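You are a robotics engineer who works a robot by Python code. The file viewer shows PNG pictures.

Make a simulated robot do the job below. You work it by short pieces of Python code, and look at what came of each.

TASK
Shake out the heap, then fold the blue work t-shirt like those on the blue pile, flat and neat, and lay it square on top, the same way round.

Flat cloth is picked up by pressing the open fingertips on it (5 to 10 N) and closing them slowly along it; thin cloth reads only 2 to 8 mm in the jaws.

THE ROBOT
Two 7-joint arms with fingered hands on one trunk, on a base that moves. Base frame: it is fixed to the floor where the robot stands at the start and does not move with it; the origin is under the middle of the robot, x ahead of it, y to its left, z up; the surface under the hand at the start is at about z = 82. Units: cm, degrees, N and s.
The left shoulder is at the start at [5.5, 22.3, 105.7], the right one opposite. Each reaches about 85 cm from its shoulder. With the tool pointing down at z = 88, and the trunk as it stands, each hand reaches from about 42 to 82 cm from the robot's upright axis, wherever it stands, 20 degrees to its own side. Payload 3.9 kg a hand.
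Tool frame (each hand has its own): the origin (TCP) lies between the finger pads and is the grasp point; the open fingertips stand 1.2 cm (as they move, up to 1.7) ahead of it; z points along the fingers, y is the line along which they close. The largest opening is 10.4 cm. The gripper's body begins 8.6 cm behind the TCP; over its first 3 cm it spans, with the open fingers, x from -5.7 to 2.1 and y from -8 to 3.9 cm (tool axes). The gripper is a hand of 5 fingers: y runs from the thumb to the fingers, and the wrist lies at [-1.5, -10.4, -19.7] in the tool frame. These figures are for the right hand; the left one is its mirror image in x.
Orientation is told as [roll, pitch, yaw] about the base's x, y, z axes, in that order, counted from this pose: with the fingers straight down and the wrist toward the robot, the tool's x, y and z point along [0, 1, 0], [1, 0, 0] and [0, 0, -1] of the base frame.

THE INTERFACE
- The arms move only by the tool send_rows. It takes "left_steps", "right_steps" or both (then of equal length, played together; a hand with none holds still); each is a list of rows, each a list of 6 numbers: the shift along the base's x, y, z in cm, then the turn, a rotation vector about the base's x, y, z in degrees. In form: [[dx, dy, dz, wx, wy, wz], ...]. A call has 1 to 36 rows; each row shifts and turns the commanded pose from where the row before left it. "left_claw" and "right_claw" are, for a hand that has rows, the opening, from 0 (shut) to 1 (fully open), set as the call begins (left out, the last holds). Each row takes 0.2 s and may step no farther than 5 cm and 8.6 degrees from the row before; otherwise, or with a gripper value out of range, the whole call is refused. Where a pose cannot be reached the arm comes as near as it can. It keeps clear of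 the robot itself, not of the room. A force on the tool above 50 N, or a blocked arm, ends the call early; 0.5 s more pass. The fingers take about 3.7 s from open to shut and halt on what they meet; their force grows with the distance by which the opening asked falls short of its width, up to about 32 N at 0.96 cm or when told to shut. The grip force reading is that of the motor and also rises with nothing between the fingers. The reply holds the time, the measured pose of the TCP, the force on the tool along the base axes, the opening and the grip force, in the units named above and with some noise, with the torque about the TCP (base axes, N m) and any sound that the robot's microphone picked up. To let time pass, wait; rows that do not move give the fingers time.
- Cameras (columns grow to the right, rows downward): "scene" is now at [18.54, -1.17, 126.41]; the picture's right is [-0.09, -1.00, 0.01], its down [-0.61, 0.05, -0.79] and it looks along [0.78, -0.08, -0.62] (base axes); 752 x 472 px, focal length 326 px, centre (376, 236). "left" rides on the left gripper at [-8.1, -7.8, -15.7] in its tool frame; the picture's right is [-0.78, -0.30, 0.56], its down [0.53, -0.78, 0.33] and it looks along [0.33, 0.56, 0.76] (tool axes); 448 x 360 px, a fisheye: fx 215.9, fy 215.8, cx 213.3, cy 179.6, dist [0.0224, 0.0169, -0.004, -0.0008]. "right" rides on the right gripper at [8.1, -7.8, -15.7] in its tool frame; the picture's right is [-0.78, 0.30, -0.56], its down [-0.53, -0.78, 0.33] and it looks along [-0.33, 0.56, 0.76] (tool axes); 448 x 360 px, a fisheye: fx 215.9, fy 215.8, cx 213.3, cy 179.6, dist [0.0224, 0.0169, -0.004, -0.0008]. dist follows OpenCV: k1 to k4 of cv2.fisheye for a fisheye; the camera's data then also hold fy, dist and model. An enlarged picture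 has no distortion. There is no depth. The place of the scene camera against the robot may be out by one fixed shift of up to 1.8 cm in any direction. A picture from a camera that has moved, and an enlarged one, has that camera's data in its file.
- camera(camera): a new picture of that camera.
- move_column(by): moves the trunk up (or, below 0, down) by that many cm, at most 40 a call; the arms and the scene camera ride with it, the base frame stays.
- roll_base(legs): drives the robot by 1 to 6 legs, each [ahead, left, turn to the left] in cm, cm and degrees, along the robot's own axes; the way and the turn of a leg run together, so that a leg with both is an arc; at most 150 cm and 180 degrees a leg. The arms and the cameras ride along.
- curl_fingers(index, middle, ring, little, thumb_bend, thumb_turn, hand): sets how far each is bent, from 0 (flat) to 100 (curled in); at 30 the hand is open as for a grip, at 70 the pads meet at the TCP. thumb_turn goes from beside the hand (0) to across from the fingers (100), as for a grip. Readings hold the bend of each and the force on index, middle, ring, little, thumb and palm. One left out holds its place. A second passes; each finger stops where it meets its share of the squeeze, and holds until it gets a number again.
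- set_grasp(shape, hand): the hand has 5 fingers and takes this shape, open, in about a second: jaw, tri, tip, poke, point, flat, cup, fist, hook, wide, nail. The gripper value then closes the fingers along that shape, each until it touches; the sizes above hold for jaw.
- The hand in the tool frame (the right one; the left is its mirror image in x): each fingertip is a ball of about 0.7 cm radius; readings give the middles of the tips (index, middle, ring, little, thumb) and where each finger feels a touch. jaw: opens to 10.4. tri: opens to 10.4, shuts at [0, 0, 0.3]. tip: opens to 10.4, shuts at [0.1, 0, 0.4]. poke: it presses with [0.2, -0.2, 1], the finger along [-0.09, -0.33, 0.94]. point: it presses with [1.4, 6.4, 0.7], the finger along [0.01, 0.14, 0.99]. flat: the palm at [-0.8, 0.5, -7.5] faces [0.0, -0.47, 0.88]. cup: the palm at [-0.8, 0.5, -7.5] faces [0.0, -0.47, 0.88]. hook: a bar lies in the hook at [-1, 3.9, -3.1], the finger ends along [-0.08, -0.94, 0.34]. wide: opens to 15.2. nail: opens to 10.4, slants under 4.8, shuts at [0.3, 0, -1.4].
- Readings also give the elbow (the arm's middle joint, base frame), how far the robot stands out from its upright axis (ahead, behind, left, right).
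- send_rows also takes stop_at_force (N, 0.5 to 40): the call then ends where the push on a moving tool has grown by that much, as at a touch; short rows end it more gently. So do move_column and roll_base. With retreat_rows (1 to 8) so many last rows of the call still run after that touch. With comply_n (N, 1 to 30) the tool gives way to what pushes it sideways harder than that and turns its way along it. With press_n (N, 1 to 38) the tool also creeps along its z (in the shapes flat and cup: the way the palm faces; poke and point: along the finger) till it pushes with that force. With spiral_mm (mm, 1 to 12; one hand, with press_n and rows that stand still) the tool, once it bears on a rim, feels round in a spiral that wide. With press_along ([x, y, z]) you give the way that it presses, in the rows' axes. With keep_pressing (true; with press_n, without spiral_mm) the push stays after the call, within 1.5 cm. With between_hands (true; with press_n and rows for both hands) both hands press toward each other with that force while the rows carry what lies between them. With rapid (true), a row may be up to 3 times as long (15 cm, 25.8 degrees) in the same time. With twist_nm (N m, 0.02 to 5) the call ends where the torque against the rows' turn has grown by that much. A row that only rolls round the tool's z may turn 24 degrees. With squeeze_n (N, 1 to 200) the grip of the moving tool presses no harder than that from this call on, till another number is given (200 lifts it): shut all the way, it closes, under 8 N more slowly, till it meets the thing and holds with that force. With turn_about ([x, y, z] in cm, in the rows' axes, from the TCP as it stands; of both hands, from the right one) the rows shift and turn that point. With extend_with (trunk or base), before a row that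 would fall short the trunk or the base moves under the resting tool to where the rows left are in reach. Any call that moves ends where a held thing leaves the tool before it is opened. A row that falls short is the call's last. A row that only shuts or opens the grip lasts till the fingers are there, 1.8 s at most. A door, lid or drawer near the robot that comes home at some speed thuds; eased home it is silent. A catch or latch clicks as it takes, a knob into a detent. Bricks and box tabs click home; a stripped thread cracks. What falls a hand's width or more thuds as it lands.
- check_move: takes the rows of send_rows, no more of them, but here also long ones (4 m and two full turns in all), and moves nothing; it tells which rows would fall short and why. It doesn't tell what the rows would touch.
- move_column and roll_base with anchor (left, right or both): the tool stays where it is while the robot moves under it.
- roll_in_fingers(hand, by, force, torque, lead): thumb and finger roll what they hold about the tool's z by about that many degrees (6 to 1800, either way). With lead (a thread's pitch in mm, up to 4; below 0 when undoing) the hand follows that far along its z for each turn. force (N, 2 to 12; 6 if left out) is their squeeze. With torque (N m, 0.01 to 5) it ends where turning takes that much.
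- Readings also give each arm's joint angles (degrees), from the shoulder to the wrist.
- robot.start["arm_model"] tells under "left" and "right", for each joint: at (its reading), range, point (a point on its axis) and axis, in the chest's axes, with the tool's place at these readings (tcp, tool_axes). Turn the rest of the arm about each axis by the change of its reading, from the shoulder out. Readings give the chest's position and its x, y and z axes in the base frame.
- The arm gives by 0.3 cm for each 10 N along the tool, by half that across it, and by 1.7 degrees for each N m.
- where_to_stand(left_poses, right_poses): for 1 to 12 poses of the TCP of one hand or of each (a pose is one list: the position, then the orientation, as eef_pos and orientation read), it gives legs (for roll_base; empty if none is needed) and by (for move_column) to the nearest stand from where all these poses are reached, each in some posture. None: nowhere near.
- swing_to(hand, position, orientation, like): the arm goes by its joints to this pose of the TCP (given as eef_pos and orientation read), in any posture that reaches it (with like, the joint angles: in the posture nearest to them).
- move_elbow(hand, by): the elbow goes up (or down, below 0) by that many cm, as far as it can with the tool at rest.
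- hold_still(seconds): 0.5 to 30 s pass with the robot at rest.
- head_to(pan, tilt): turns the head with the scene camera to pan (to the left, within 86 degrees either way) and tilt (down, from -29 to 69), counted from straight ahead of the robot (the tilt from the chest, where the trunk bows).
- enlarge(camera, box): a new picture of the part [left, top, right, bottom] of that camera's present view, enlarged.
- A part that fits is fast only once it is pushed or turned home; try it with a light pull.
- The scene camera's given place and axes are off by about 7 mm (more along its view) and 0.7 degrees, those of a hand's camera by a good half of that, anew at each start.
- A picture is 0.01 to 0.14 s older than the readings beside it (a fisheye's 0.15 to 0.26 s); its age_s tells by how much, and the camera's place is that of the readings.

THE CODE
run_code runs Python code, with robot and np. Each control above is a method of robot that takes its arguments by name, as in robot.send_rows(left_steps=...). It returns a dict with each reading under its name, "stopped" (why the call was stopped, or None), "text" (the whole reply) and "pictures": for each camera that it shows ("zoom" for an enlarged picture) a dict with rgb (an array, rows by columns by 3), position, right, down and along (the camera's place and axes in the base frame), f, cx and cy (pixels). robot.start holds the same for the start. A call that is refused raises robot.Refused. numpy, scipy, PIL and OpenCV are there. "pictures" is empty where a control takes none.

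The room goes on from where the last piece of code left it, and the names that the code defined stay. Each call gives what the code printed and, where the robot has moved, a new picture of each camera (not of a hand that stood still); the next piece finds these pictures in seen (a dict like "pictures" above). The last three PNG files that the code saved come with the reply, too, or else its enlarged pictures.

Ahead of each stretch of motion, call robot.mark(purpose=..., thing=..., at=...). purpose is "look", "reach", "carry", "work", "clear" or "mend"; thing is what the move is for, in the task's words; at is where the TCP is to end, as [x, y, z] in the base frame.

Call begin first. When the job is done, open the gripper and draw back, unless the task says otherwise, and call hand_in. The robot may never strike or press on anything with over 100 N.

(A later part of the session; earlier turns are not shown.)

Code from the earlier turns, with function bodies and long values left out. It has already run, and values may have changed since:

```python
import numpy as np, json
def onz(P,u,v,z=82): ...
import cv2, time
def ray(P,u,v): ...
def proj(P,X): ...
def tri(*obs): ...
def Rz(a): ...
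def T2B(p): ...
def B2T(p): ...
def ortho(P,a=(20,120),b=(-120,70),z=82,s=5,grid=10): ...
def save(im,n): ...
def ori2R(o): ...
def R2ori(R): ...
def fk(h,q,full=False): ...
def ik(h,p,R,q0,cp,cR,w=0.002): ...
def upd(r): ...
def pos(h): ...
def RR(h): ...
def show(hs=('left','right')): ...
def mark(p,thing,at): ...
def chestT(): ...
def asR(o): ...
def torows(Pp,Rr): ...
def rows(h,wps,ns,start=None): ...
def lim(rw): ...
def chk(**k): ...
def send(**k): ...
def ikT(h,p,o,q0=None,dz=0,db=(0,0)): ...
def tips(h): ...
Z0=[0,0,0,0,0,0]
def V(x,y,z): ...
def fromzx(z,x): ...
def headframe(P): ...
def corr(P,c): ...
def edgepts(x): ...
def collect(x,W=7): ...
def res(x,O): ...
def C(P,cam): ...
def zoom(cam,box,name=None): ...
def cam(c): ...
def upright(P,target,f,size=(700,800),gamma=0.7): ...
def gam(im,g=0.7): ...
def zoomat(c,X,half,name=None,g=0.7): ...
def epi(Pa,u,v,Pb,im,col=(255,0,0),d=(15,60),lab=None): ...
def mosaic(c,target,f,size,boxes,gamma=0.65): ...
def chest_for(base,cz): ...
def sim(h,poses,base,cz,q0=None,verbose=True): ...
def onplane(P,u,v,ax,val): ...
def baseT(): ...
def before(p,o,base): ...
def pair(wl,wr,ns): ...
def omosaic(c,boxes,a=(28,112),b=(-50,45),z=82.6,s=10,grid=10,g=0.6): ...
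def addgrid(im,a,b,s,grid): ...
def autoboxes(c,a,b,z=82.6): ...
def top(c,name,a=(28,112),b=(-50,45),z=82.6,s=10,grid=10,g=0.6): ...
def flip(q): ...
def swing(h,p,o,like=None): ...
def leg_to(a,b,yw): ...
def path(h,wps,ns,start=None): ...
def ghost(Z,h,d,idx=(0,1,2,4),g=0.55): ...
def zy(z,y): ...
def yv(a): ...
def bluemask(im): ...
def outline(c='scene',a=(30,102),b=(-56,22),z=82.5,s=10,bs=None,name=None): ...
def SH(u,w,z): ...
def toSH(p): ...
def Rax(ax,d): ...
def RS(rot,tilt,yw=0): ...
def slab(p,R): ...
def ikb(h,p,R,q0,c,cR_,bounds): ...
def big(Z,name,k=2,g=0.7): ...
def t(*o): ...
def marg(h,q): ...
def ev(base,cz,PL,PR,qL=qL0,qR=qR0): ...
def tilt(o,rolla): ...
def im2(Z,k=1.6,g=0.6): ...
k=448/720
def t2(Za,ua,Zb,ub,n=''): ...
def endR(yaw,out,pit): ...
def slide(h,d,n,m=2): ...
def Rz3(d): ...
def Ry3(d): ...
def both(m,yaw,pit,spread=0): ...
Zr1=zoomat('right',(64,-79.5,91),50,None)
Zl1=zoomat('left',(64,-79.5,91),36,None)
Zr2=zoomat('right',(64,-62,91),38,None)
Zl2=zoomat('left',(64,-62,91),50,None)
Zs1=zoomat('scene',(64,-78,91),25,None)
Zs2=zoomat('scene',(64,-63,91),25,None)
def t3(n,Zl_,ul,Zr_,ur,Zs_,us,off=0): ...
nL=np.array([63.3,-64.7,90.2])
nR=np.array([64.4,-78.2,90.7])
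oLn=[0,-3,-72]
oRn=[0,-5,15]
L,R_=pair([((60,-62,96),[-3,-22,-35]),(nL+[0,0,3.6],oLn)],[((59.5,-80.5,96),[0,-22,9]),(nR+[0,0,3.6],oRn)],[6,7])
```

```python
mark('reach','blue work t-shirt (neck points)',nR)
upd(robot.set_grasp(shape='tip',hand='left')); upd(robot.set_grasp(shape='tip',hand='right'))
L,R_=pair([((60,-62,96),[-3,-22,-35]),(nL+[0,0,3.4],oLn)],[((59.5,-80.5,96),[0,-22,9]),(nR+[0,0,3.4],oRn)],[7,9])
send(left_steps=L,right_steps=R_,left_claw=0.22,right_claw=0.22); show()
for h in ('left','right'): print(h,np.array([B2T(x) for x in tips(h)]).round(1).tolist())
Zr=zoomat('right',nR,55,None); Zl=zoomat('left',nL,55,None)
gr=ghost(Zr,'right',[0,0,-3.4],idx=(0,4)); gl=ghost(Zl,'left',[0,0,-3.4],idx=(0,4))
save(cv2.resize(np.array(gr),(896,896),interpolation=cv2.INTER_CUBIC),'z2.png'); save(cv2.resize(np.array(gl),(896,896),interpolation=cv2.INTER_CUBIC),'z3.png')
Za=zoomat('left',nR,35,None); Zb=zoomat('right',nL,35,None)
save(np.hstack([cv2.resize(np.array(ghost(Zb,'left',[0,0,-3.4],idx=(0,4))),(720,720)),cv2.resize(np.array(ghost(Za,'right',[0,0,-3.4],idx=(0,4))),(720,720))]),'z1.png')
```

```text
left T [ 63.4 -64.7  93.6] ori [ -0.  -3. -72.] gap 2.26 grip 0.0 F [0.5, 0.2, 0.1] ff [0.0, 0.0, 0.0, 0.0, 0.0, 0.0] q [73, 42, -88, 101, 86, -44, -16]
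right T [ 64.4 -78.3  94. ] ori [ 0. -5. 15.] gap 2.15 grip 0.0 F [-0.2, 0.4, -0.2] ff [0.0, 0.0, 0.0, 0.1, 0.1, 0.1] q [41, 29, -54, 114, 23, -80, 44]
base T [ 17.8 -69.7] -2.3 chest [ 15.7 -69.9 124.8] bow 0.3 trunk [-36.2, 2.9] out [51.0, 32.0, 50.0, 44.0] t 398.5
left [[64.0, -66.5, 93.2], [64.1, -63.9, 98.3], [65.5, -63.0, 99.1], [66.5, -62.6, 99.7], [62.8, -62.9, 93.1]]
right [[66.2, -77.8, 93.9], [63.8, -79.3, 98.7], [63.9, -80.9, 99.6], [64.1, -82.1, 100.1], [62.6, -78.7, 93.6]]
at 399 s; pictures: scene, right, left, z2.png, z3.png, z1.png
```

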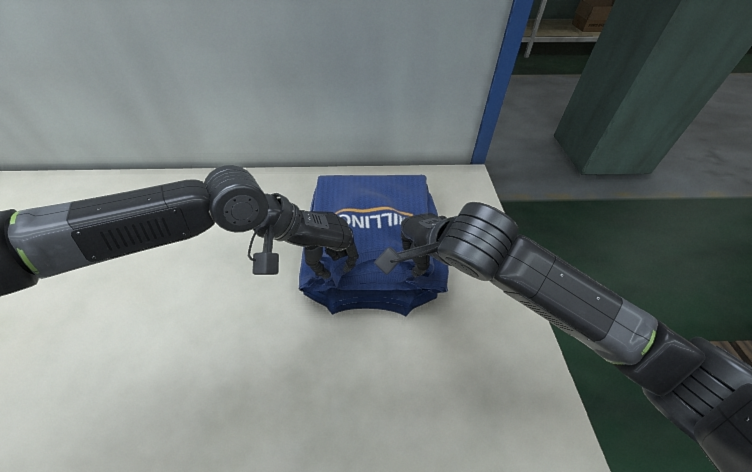

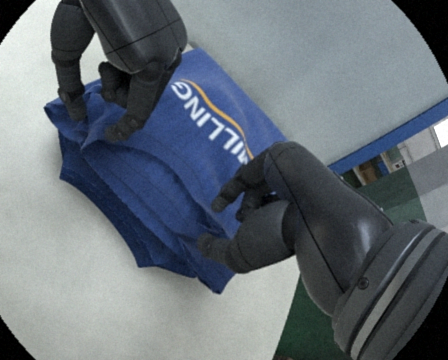

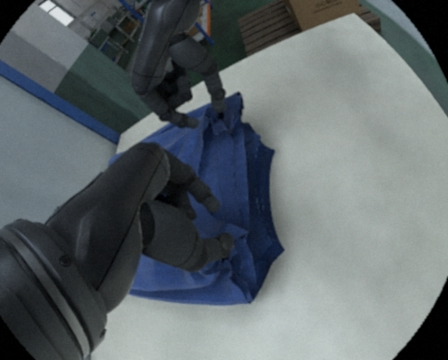

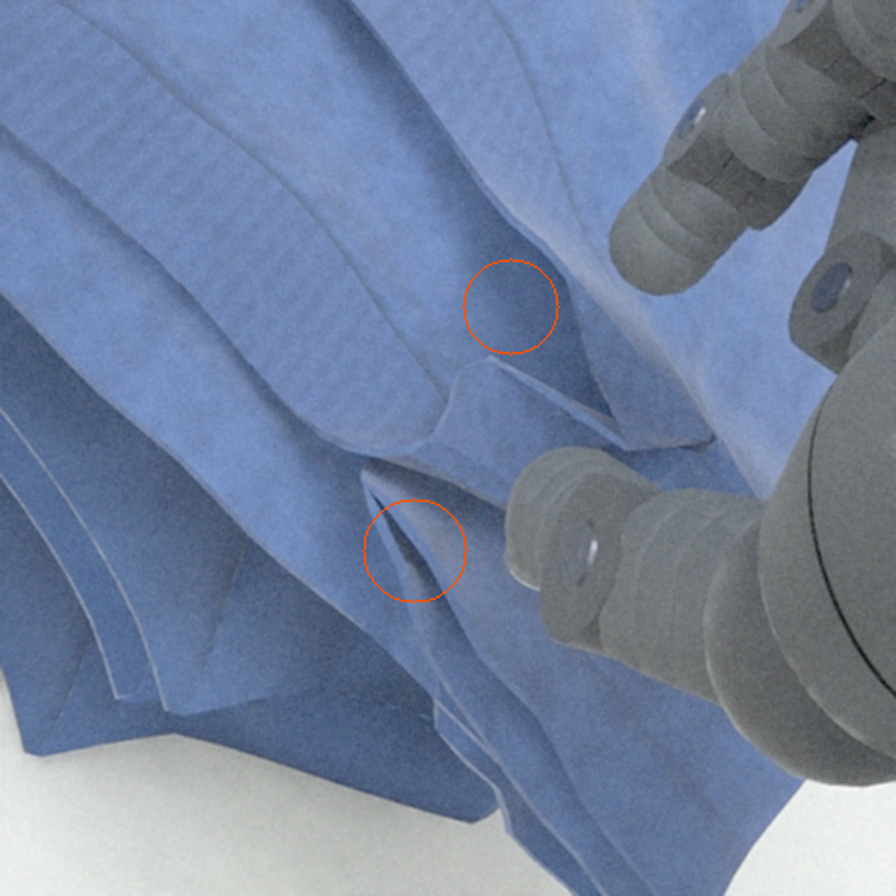

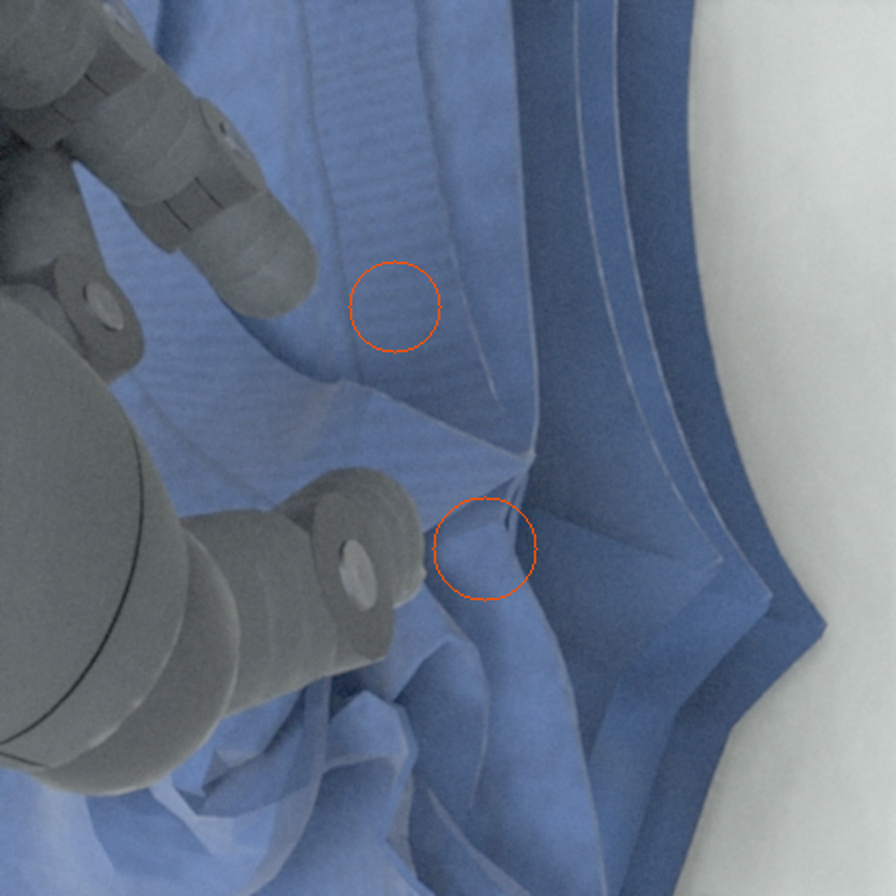

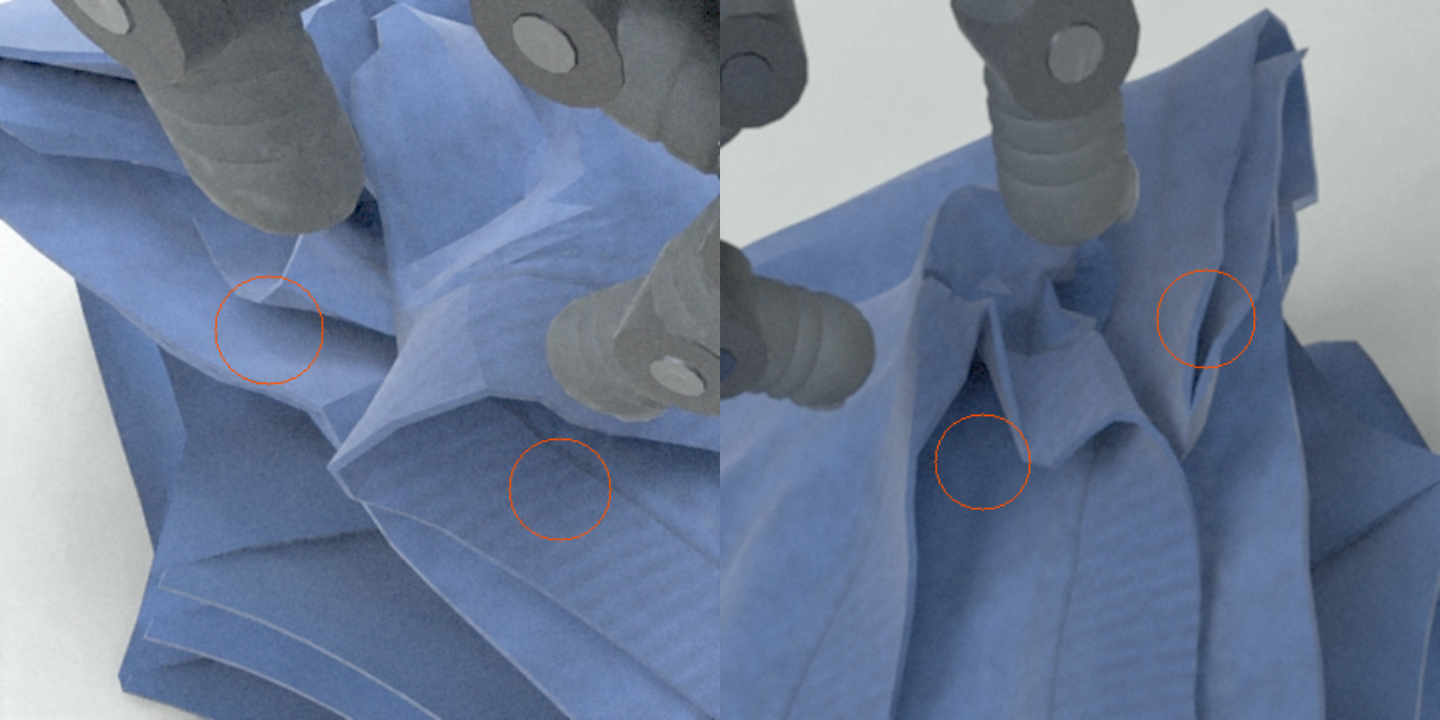

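```python
nL=np.array([63.4,-64.8,90.1]); nR=np.array([64.45,-78.5,90.5])
L,R_=pair([(nL,oLn)],[(nR,oRn)],[5])
send(left_steps=L,right_steps=R_)
mark('work','blue work t-shirt (smooth shoulders)',nR)
send(left_steps=[Z0]*5,right_steps=[Z0]*5,left_claw=0,right_claw=0,squeeze_n=12); show()
Zr=zoomat('right',nR,55,None); big(Zr,'z2.png',g=0.55); Zl=zoomat('left',nL,55,None); big(Zl,'z3.png',g=0.55)
Za=zoomat('left',nR,35,None); Zb=zoomat('right',nL,35,None)
save(np.hstack([im2(Zb,g=0.55),im2(Za,g=0.55)]),'z1.png')
```

```text
left T [ 63.3 -64.8  90.1] ori [  0.  -3. -72.] gap 0.0 grip 12.2 F [0.2, 0.0, 0.3] ff [0.1, 0.0, 0.0, 0.0, 0.0, 0.1] q [69, 42, -90, 99, 82, -40, -16]
right T [ 64.4 -78.5  90.5] ori [ 0. -5. 15.] gap 0.0 grip 12.3 F [-0.1, 0.8, 0.3] ff [0.0, 0.0, 0.0, 0.1, 0.0, 0.1] q [38, 30, -55, 112, 19, -75, 44]
base T [ 17.8 -69.7] -2.3 chest [ 15.7 -69.9 124.8] bow 0.3 trunk [-36.2, 2.9] out [51.0, 32.0, 49.0, 44.0] t 403.4
at 403 s; pictures: scene, right, left, z2.png, z3.png, z1.png
```

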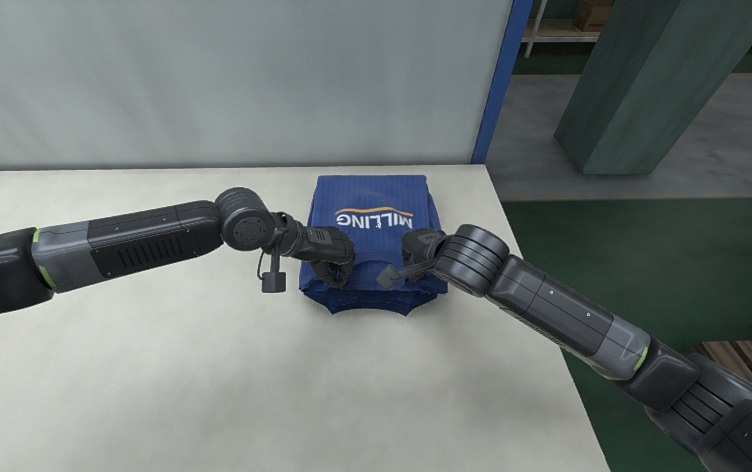

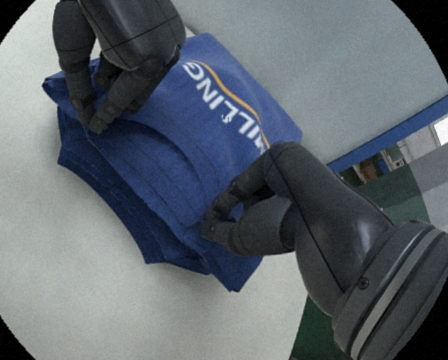

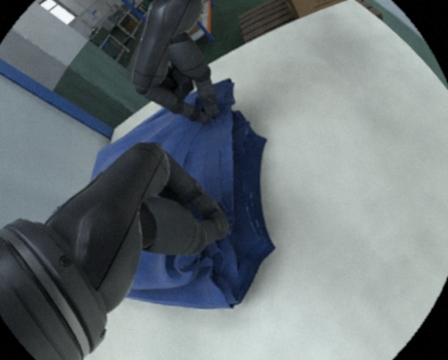

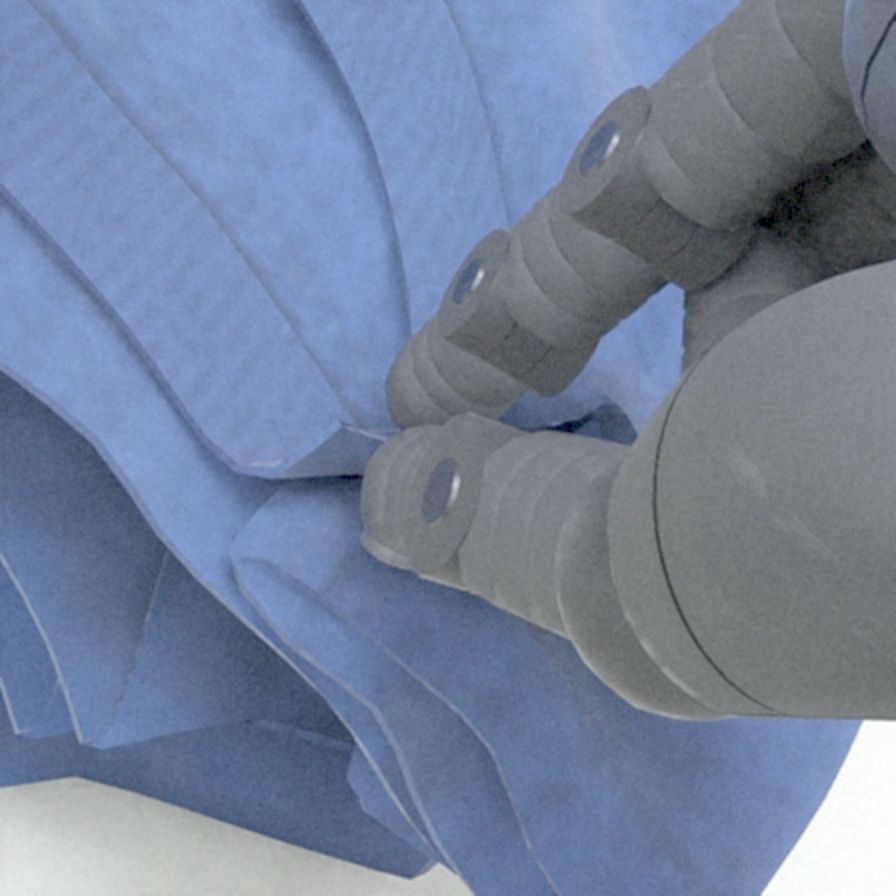

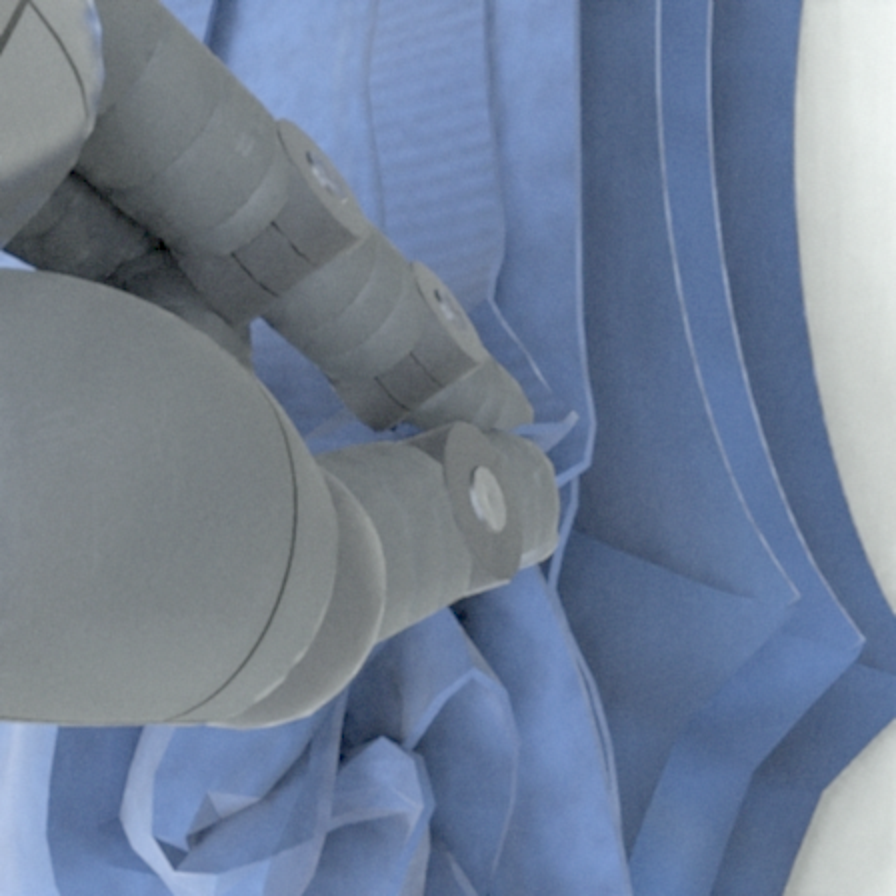

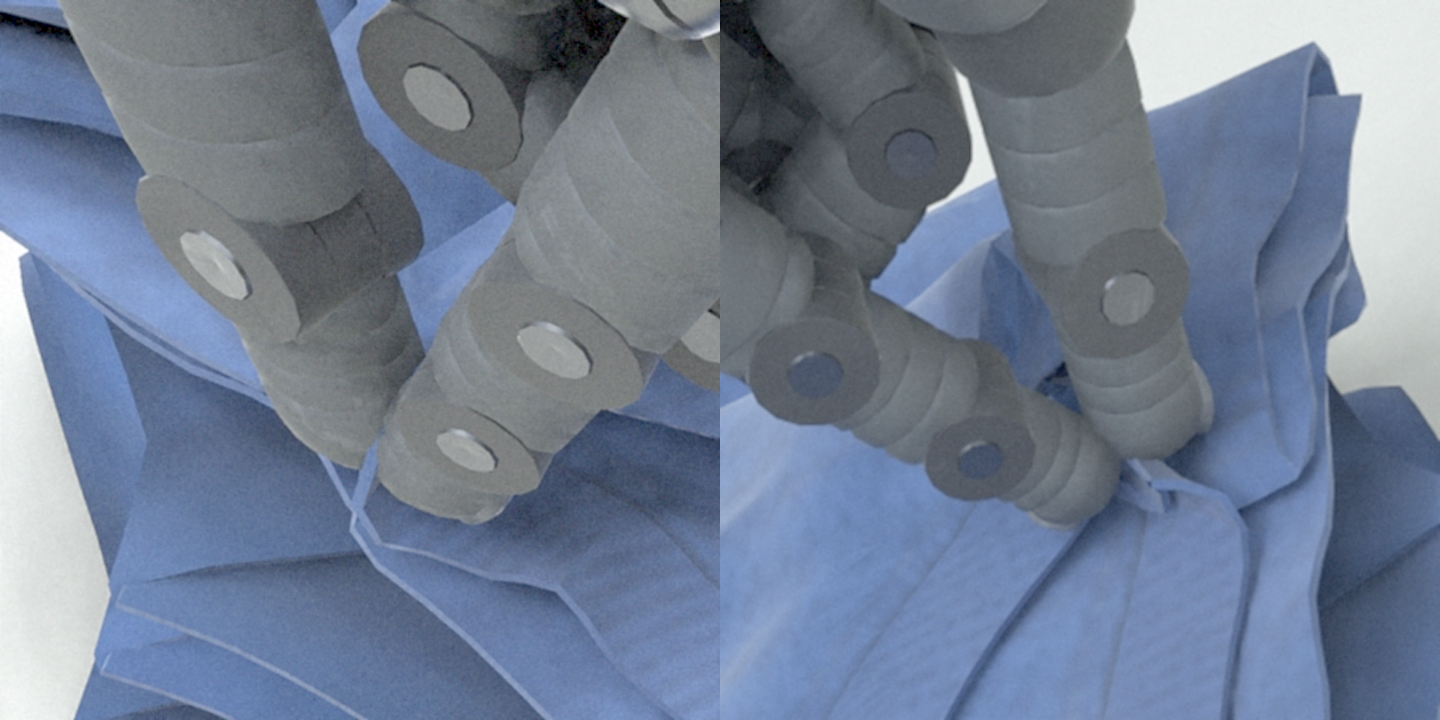

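```python
show()
L,R_=pair([((62.6,-64.6,92.6),oLn),((60.9,-64.2,93.6),[0,-3,-75])],[((63.2,-78.4,92.9),[0,-5,35]),((60.4,-78.2,93.6),[0,-3,66])],[4,6])
r=robot.check_move(left_steps=L,right_steps=R_); print(lim(L),lim(R_),r['text'][:100])
if 'every row is in reach' in r['text'] and abs(pos('right')[2]-90.5)<0.5:
    mark('work','blue work t-shirt (smooth shoulders)',(60.4,-78.2,93.6))
    send(left_steps=L,right_steps=R_); show()
    Zr=zoomat('right',(64,-75,91),85,None); big(Zr,'z2.png',g=0.55); Zl=zoomat('left',(64,-67,91),85,None); big(Zl,'z3.png',g=0.55)
    Zs=zoomat('scene',(77,-72,90),70,'z1.png')
```

```text
left T [ 63.3 -64.8  90.1] ori [  0.  -3. -72.] gap 0.0 grip 12.2 F [0.2, 0.0, 0.3] ff [0.1, 0.0, 0.0, 0.0, 0.0, 0.1] q [69, 42, -90, 99, 82, -40, -16]
right T [ 64.4 -78.5  90.5] ori [ 0. -5. 15.] gap 0.0 grip 12.3 F [-0.1, 0.8, 0.3] ff [0.0, 0.0, 0.0, 0.1, 0.0, 0.1] q [38, 30, -55, 112, 19, -75, 44]
base T [ 17.8 -69.7] -2.3 chest [ 15.7 -69.9 124.8] bow 0.3 trunk [-36.2, 2.9] out [51.0, 32.0, 49.0, 44.0] t 403.4
(np.float64(0.8), np.float64(0.5), 10) (np.float64(0.8), np.float64(5.2), 10) every row is in reach
left fingertips at the last pose, as now bent (base frame): [[79.0, -40.5, 93.
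left T [ 60.9 -64.2  93.6] ori [ -0.  -3. -75.] gap 0.0 grip 11.6 F [0.3, 0.1, 0.0] ff [0.0, 0.1, 0.0, 0.0, 0.1, 0.1] q [73, 45, -90, 106, 85, -43, -16]
right T [ 60.4 -78.3  93.6] ori [-0. -3. 66.] gap 0.0 grip 12.0 F [0.2, 1.1, -0.5] ff [0.1, 0.0, 0.0, 0.1, 0.1, 0.1] q [49, 40, -59, 108, 70, -61, -12]
base T [ 17.8 -69.7] -2.3 chest [ 15.7 -69.9 124.8] bow 0.3 trunk [-36.2, 2.9] out [49.0, 32.0, 51.0, 50.0] t 405.9
at 406 s; pictures: scene, right, left, z2.png, z3.png, z1.png
```

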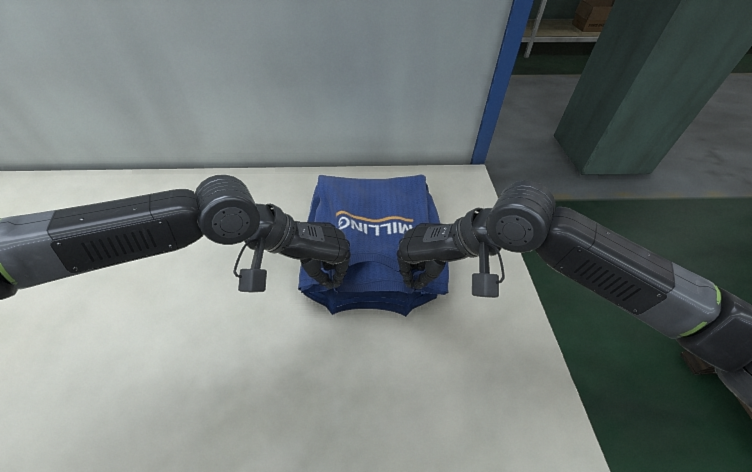

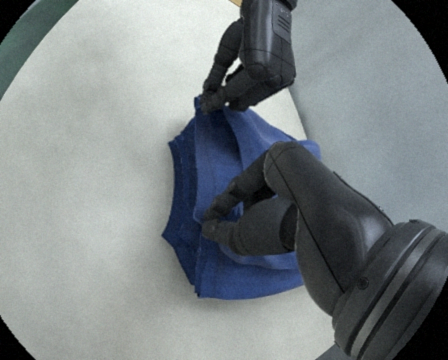

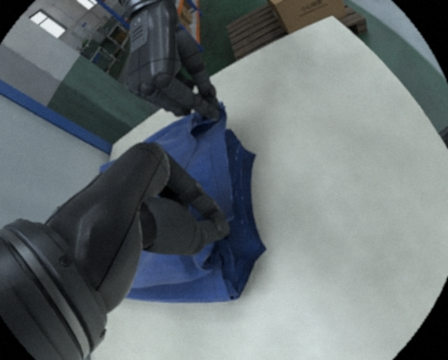

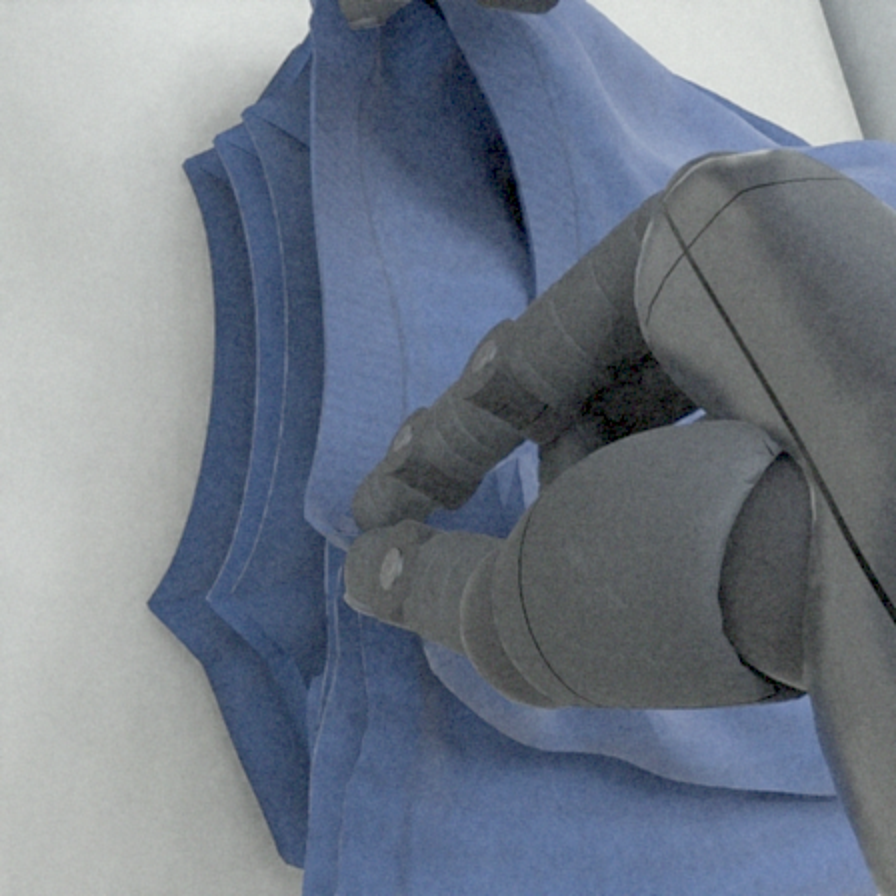

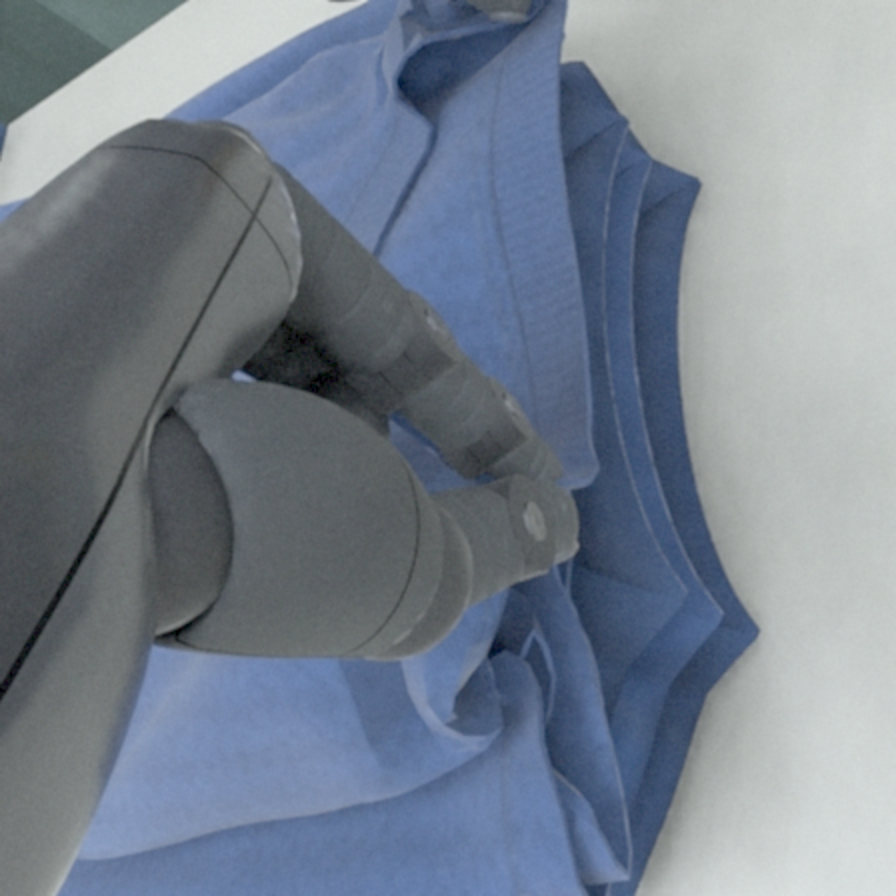

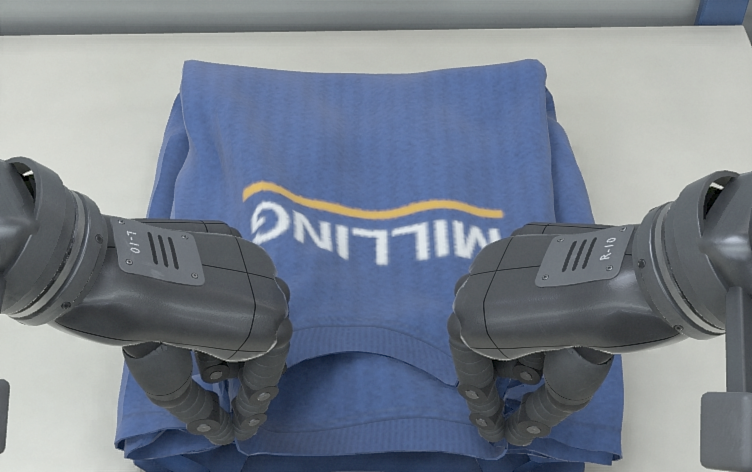

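```python
L,R_=pair([((60.8,-63.7,89.9),[0,-3,-78])],[((60.3,-78.6,89.9),[0,-3,72])],[6])
mark('work','blue work t-shirt (smooth shoulders)',(60.3,-78.6,89.9))
send(left_steps=L,right_steps=R_); show()
Zr=zoomat('right',(64,-75,90),85,None); big(Zr,'z2.png',g=0.55); Zl=zoomat('left',(64,-67,90),85,None); big(Zl,'z3.png',g=0.55)
Zs=zoomat('scene',(75,-72,90),72,'z1.png')
```

```text
left T [ 60.9 -63.7  89.8] ori [  0.  -3. -78.] gap 0.0 grip 11.5 F [0.4, 0.1, 0.0] ff [0.1, 0.0, 0.0, 0.1, 0.0, 0.0] q [68, 45, -90, 103, 86, -40, -24]
right T [ 60.4 -78.5  89.8] ori [-0. -3. 72.] gap 0.0 grip 11.6 F [0.3, 1.0, 0.0] ff [0.0, 0.0, 0.0, 0.0, 0.0, 0.0] q [47, 39, -61, 103, 73, -58, -24]
base T [ 17.8 -69.7] -2.3 chest [ 15.7 -69.9 124.8] bow 0.3 trunk [-36.2, 2.9] out [49.0, 32.0, 50.0, 49.0] t 408.2
at 410 s; pictures: scene, right, left, z2.png, z3.png, z1.png
```

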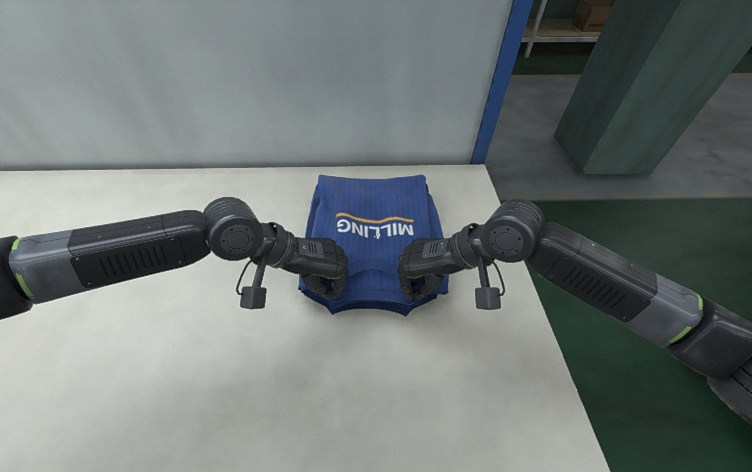

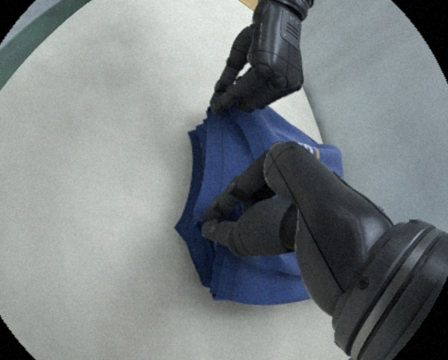

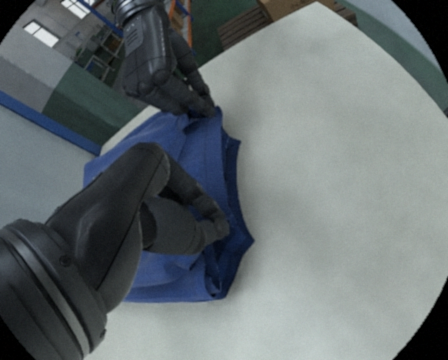

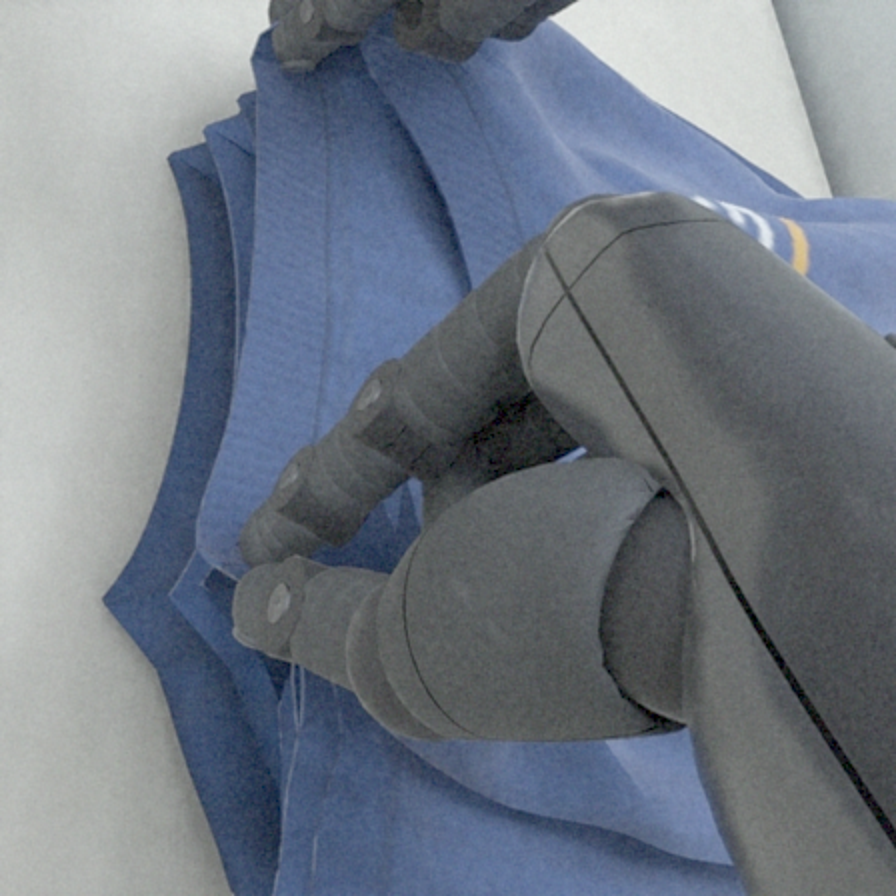

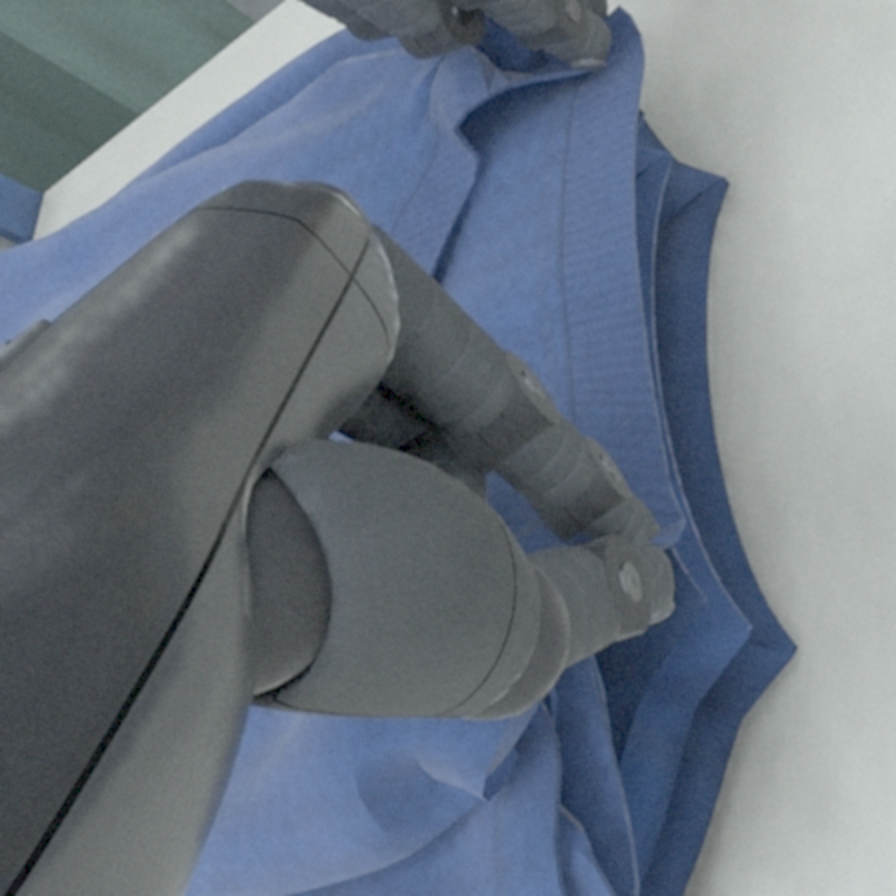

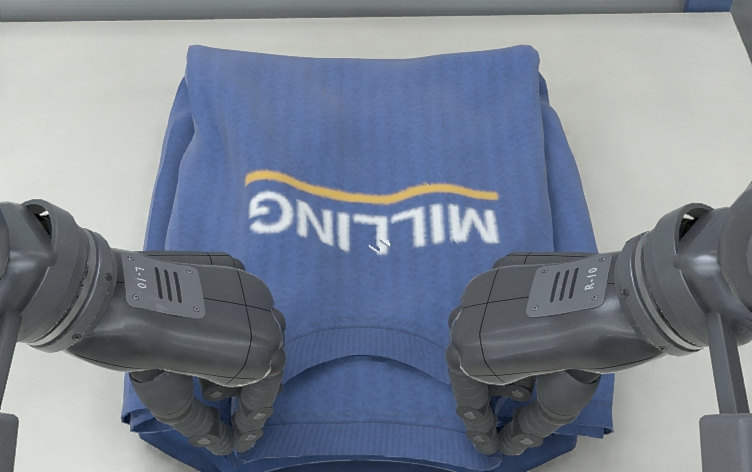

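```python
pl4=pos('left'); pr4=pos('right')
mark('clear','blue work t-shirt',(56,-86,99))
send(left_steps=[Z0]*3,right_steps=[Z0]*3,left_claw=0.22,right_claw=0.22)
L,R_=pair([(pl4+[-0.8,0.2,3.5],None),((56,-56,99),[0,-8,-55])],[(pr4+[-0.8,-0.2,3.5],None),((56,-86,99),[0,-8,52])],[3,6])
r=robot.check_move(left_steps=L,right_steps=R_); print(lim(L),lim(R_),r['text'][:100])
if 'every row is in reach' in r['text']:
    send(left_steps=L,right_steps=R_); show()
Zr=zoomat('right',(76,-72,90),100,None); Zl=zoomat('left',(76,-72,90),100,None)
save(np.hstack([im2(Zl,g=0.55),im2(Zr,g=0.55)]),'z2.png')
Zs=zoomat('scene',(75,-72,90),75,'z1.png')
top('scene','top1.png',a=(52,104),b=(-95,-48),z=90.3,s=14,grid=5)
```

```text
(np.float64(2.1), np.float64(3.9), 9) (np.float64(2.0), np.float64(3.4), 9) every row is in reach
left fingertips at the last pose, as now bent (base frame): [[73.0, -35.0, 98.
left T [ 55.9 -56.   99.1] ori [ -0.  -8. -55.] gap 2.33 grip 0.1 F [0.4, -0.2, 0.2] ff [0.0, 0.0, 0.0, 0.0, 0.1, 0.0] q [72, 69, -86, 130, 68, -40, 13]
right T [ 55.9 -86.1  99. ] ori [ 0. -8. 52.] gap 2.63 grip 0.1 F [-0.2, 0.6, -0.1] ff [0.0, 0.0, 0.0, 0.1, 0.0, 0.0] q [41, 61, -49, 127, 68, -55, 3]
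base T [ 17.8 -69.7] -2.3 chest [ 15.6 -69.9 124.8] bow 0.3 trunk [-36.2, 2.9] out [44.0, 32.0, 59.0, 58.0] t 413.8
at 414 s; pictures: scene, right, left, z2.png, z1.png, top1.png
```

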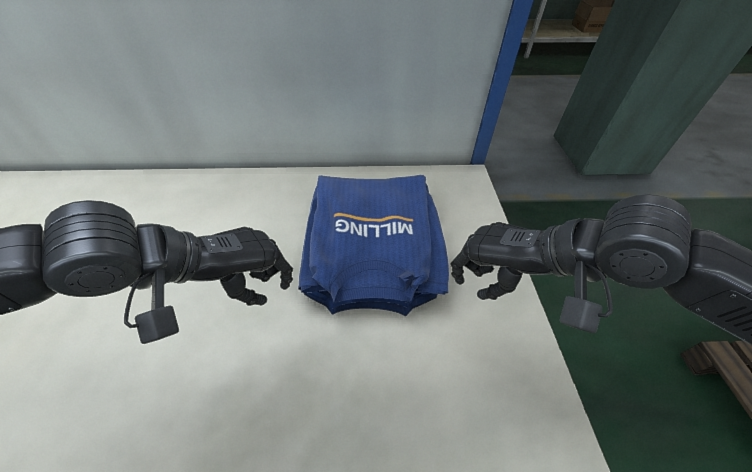

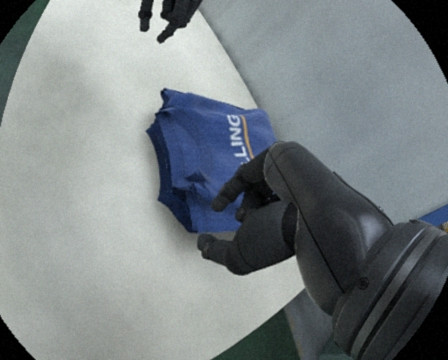

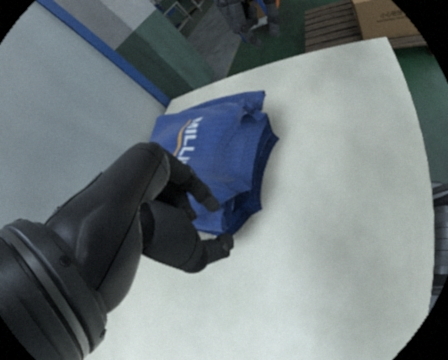

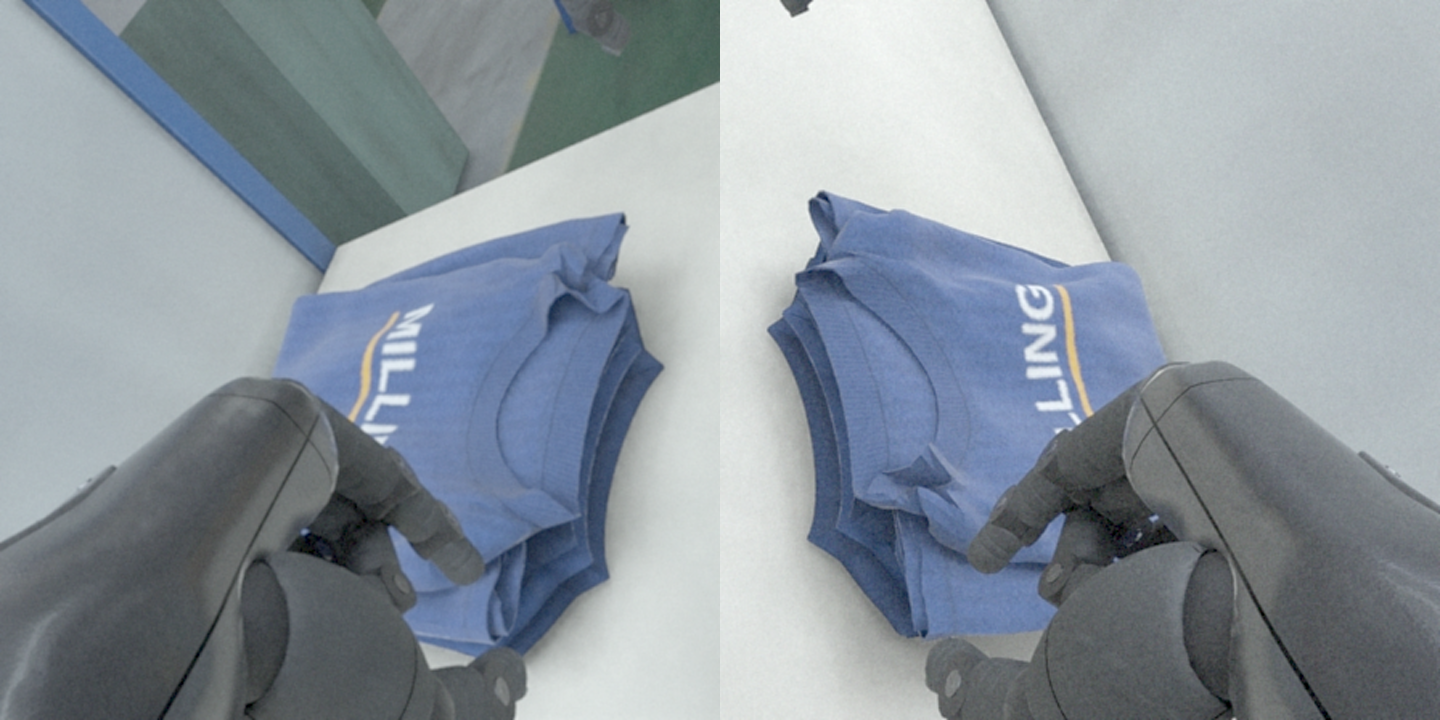

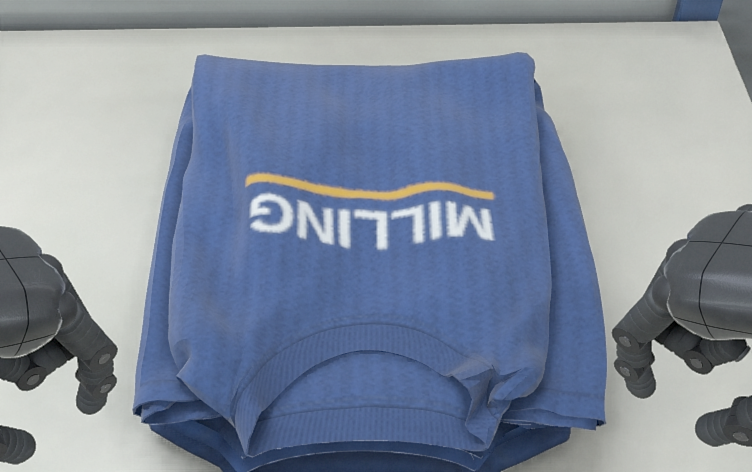

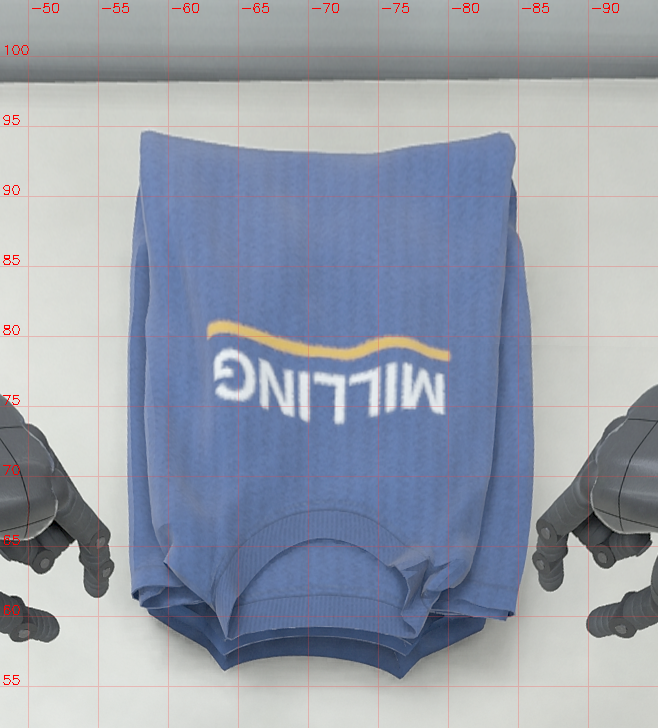

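```python
Zs=zoomat('scene',(77,-72,90),70,None); Zr=zoomat('right',(80,-70,91),62,None); Zl=zoomat('left',(80,-76,91),62,None)
save(np.hstack([im2(Zl,g=0.55),im2(Zr,g=0.55)]),'z2.png'); save(gam(Zs['rgb'],0.7),'z1.png')
Zs1=zoomat('scene',(63,-78,91),20,None); Zr1=zoomat('right',(63,-79,90.5),26,None); Zl1=zoomat('left',(63,-79,90.5),22,None)
a_=cv2.resize(np.array(gam(Zs1['rgb'],0.55)),(1147,720)); save(np.vstack([np.hstack([im2(Zl1,g=0.5),im2(Zr1,g=0.5)]),np.hstack([a_,np.zeros((720,293,3),np.uint8)])]),'z3.png')
```

```text
at 414 s; pictures: z2.png, z1.png, z3.png
```

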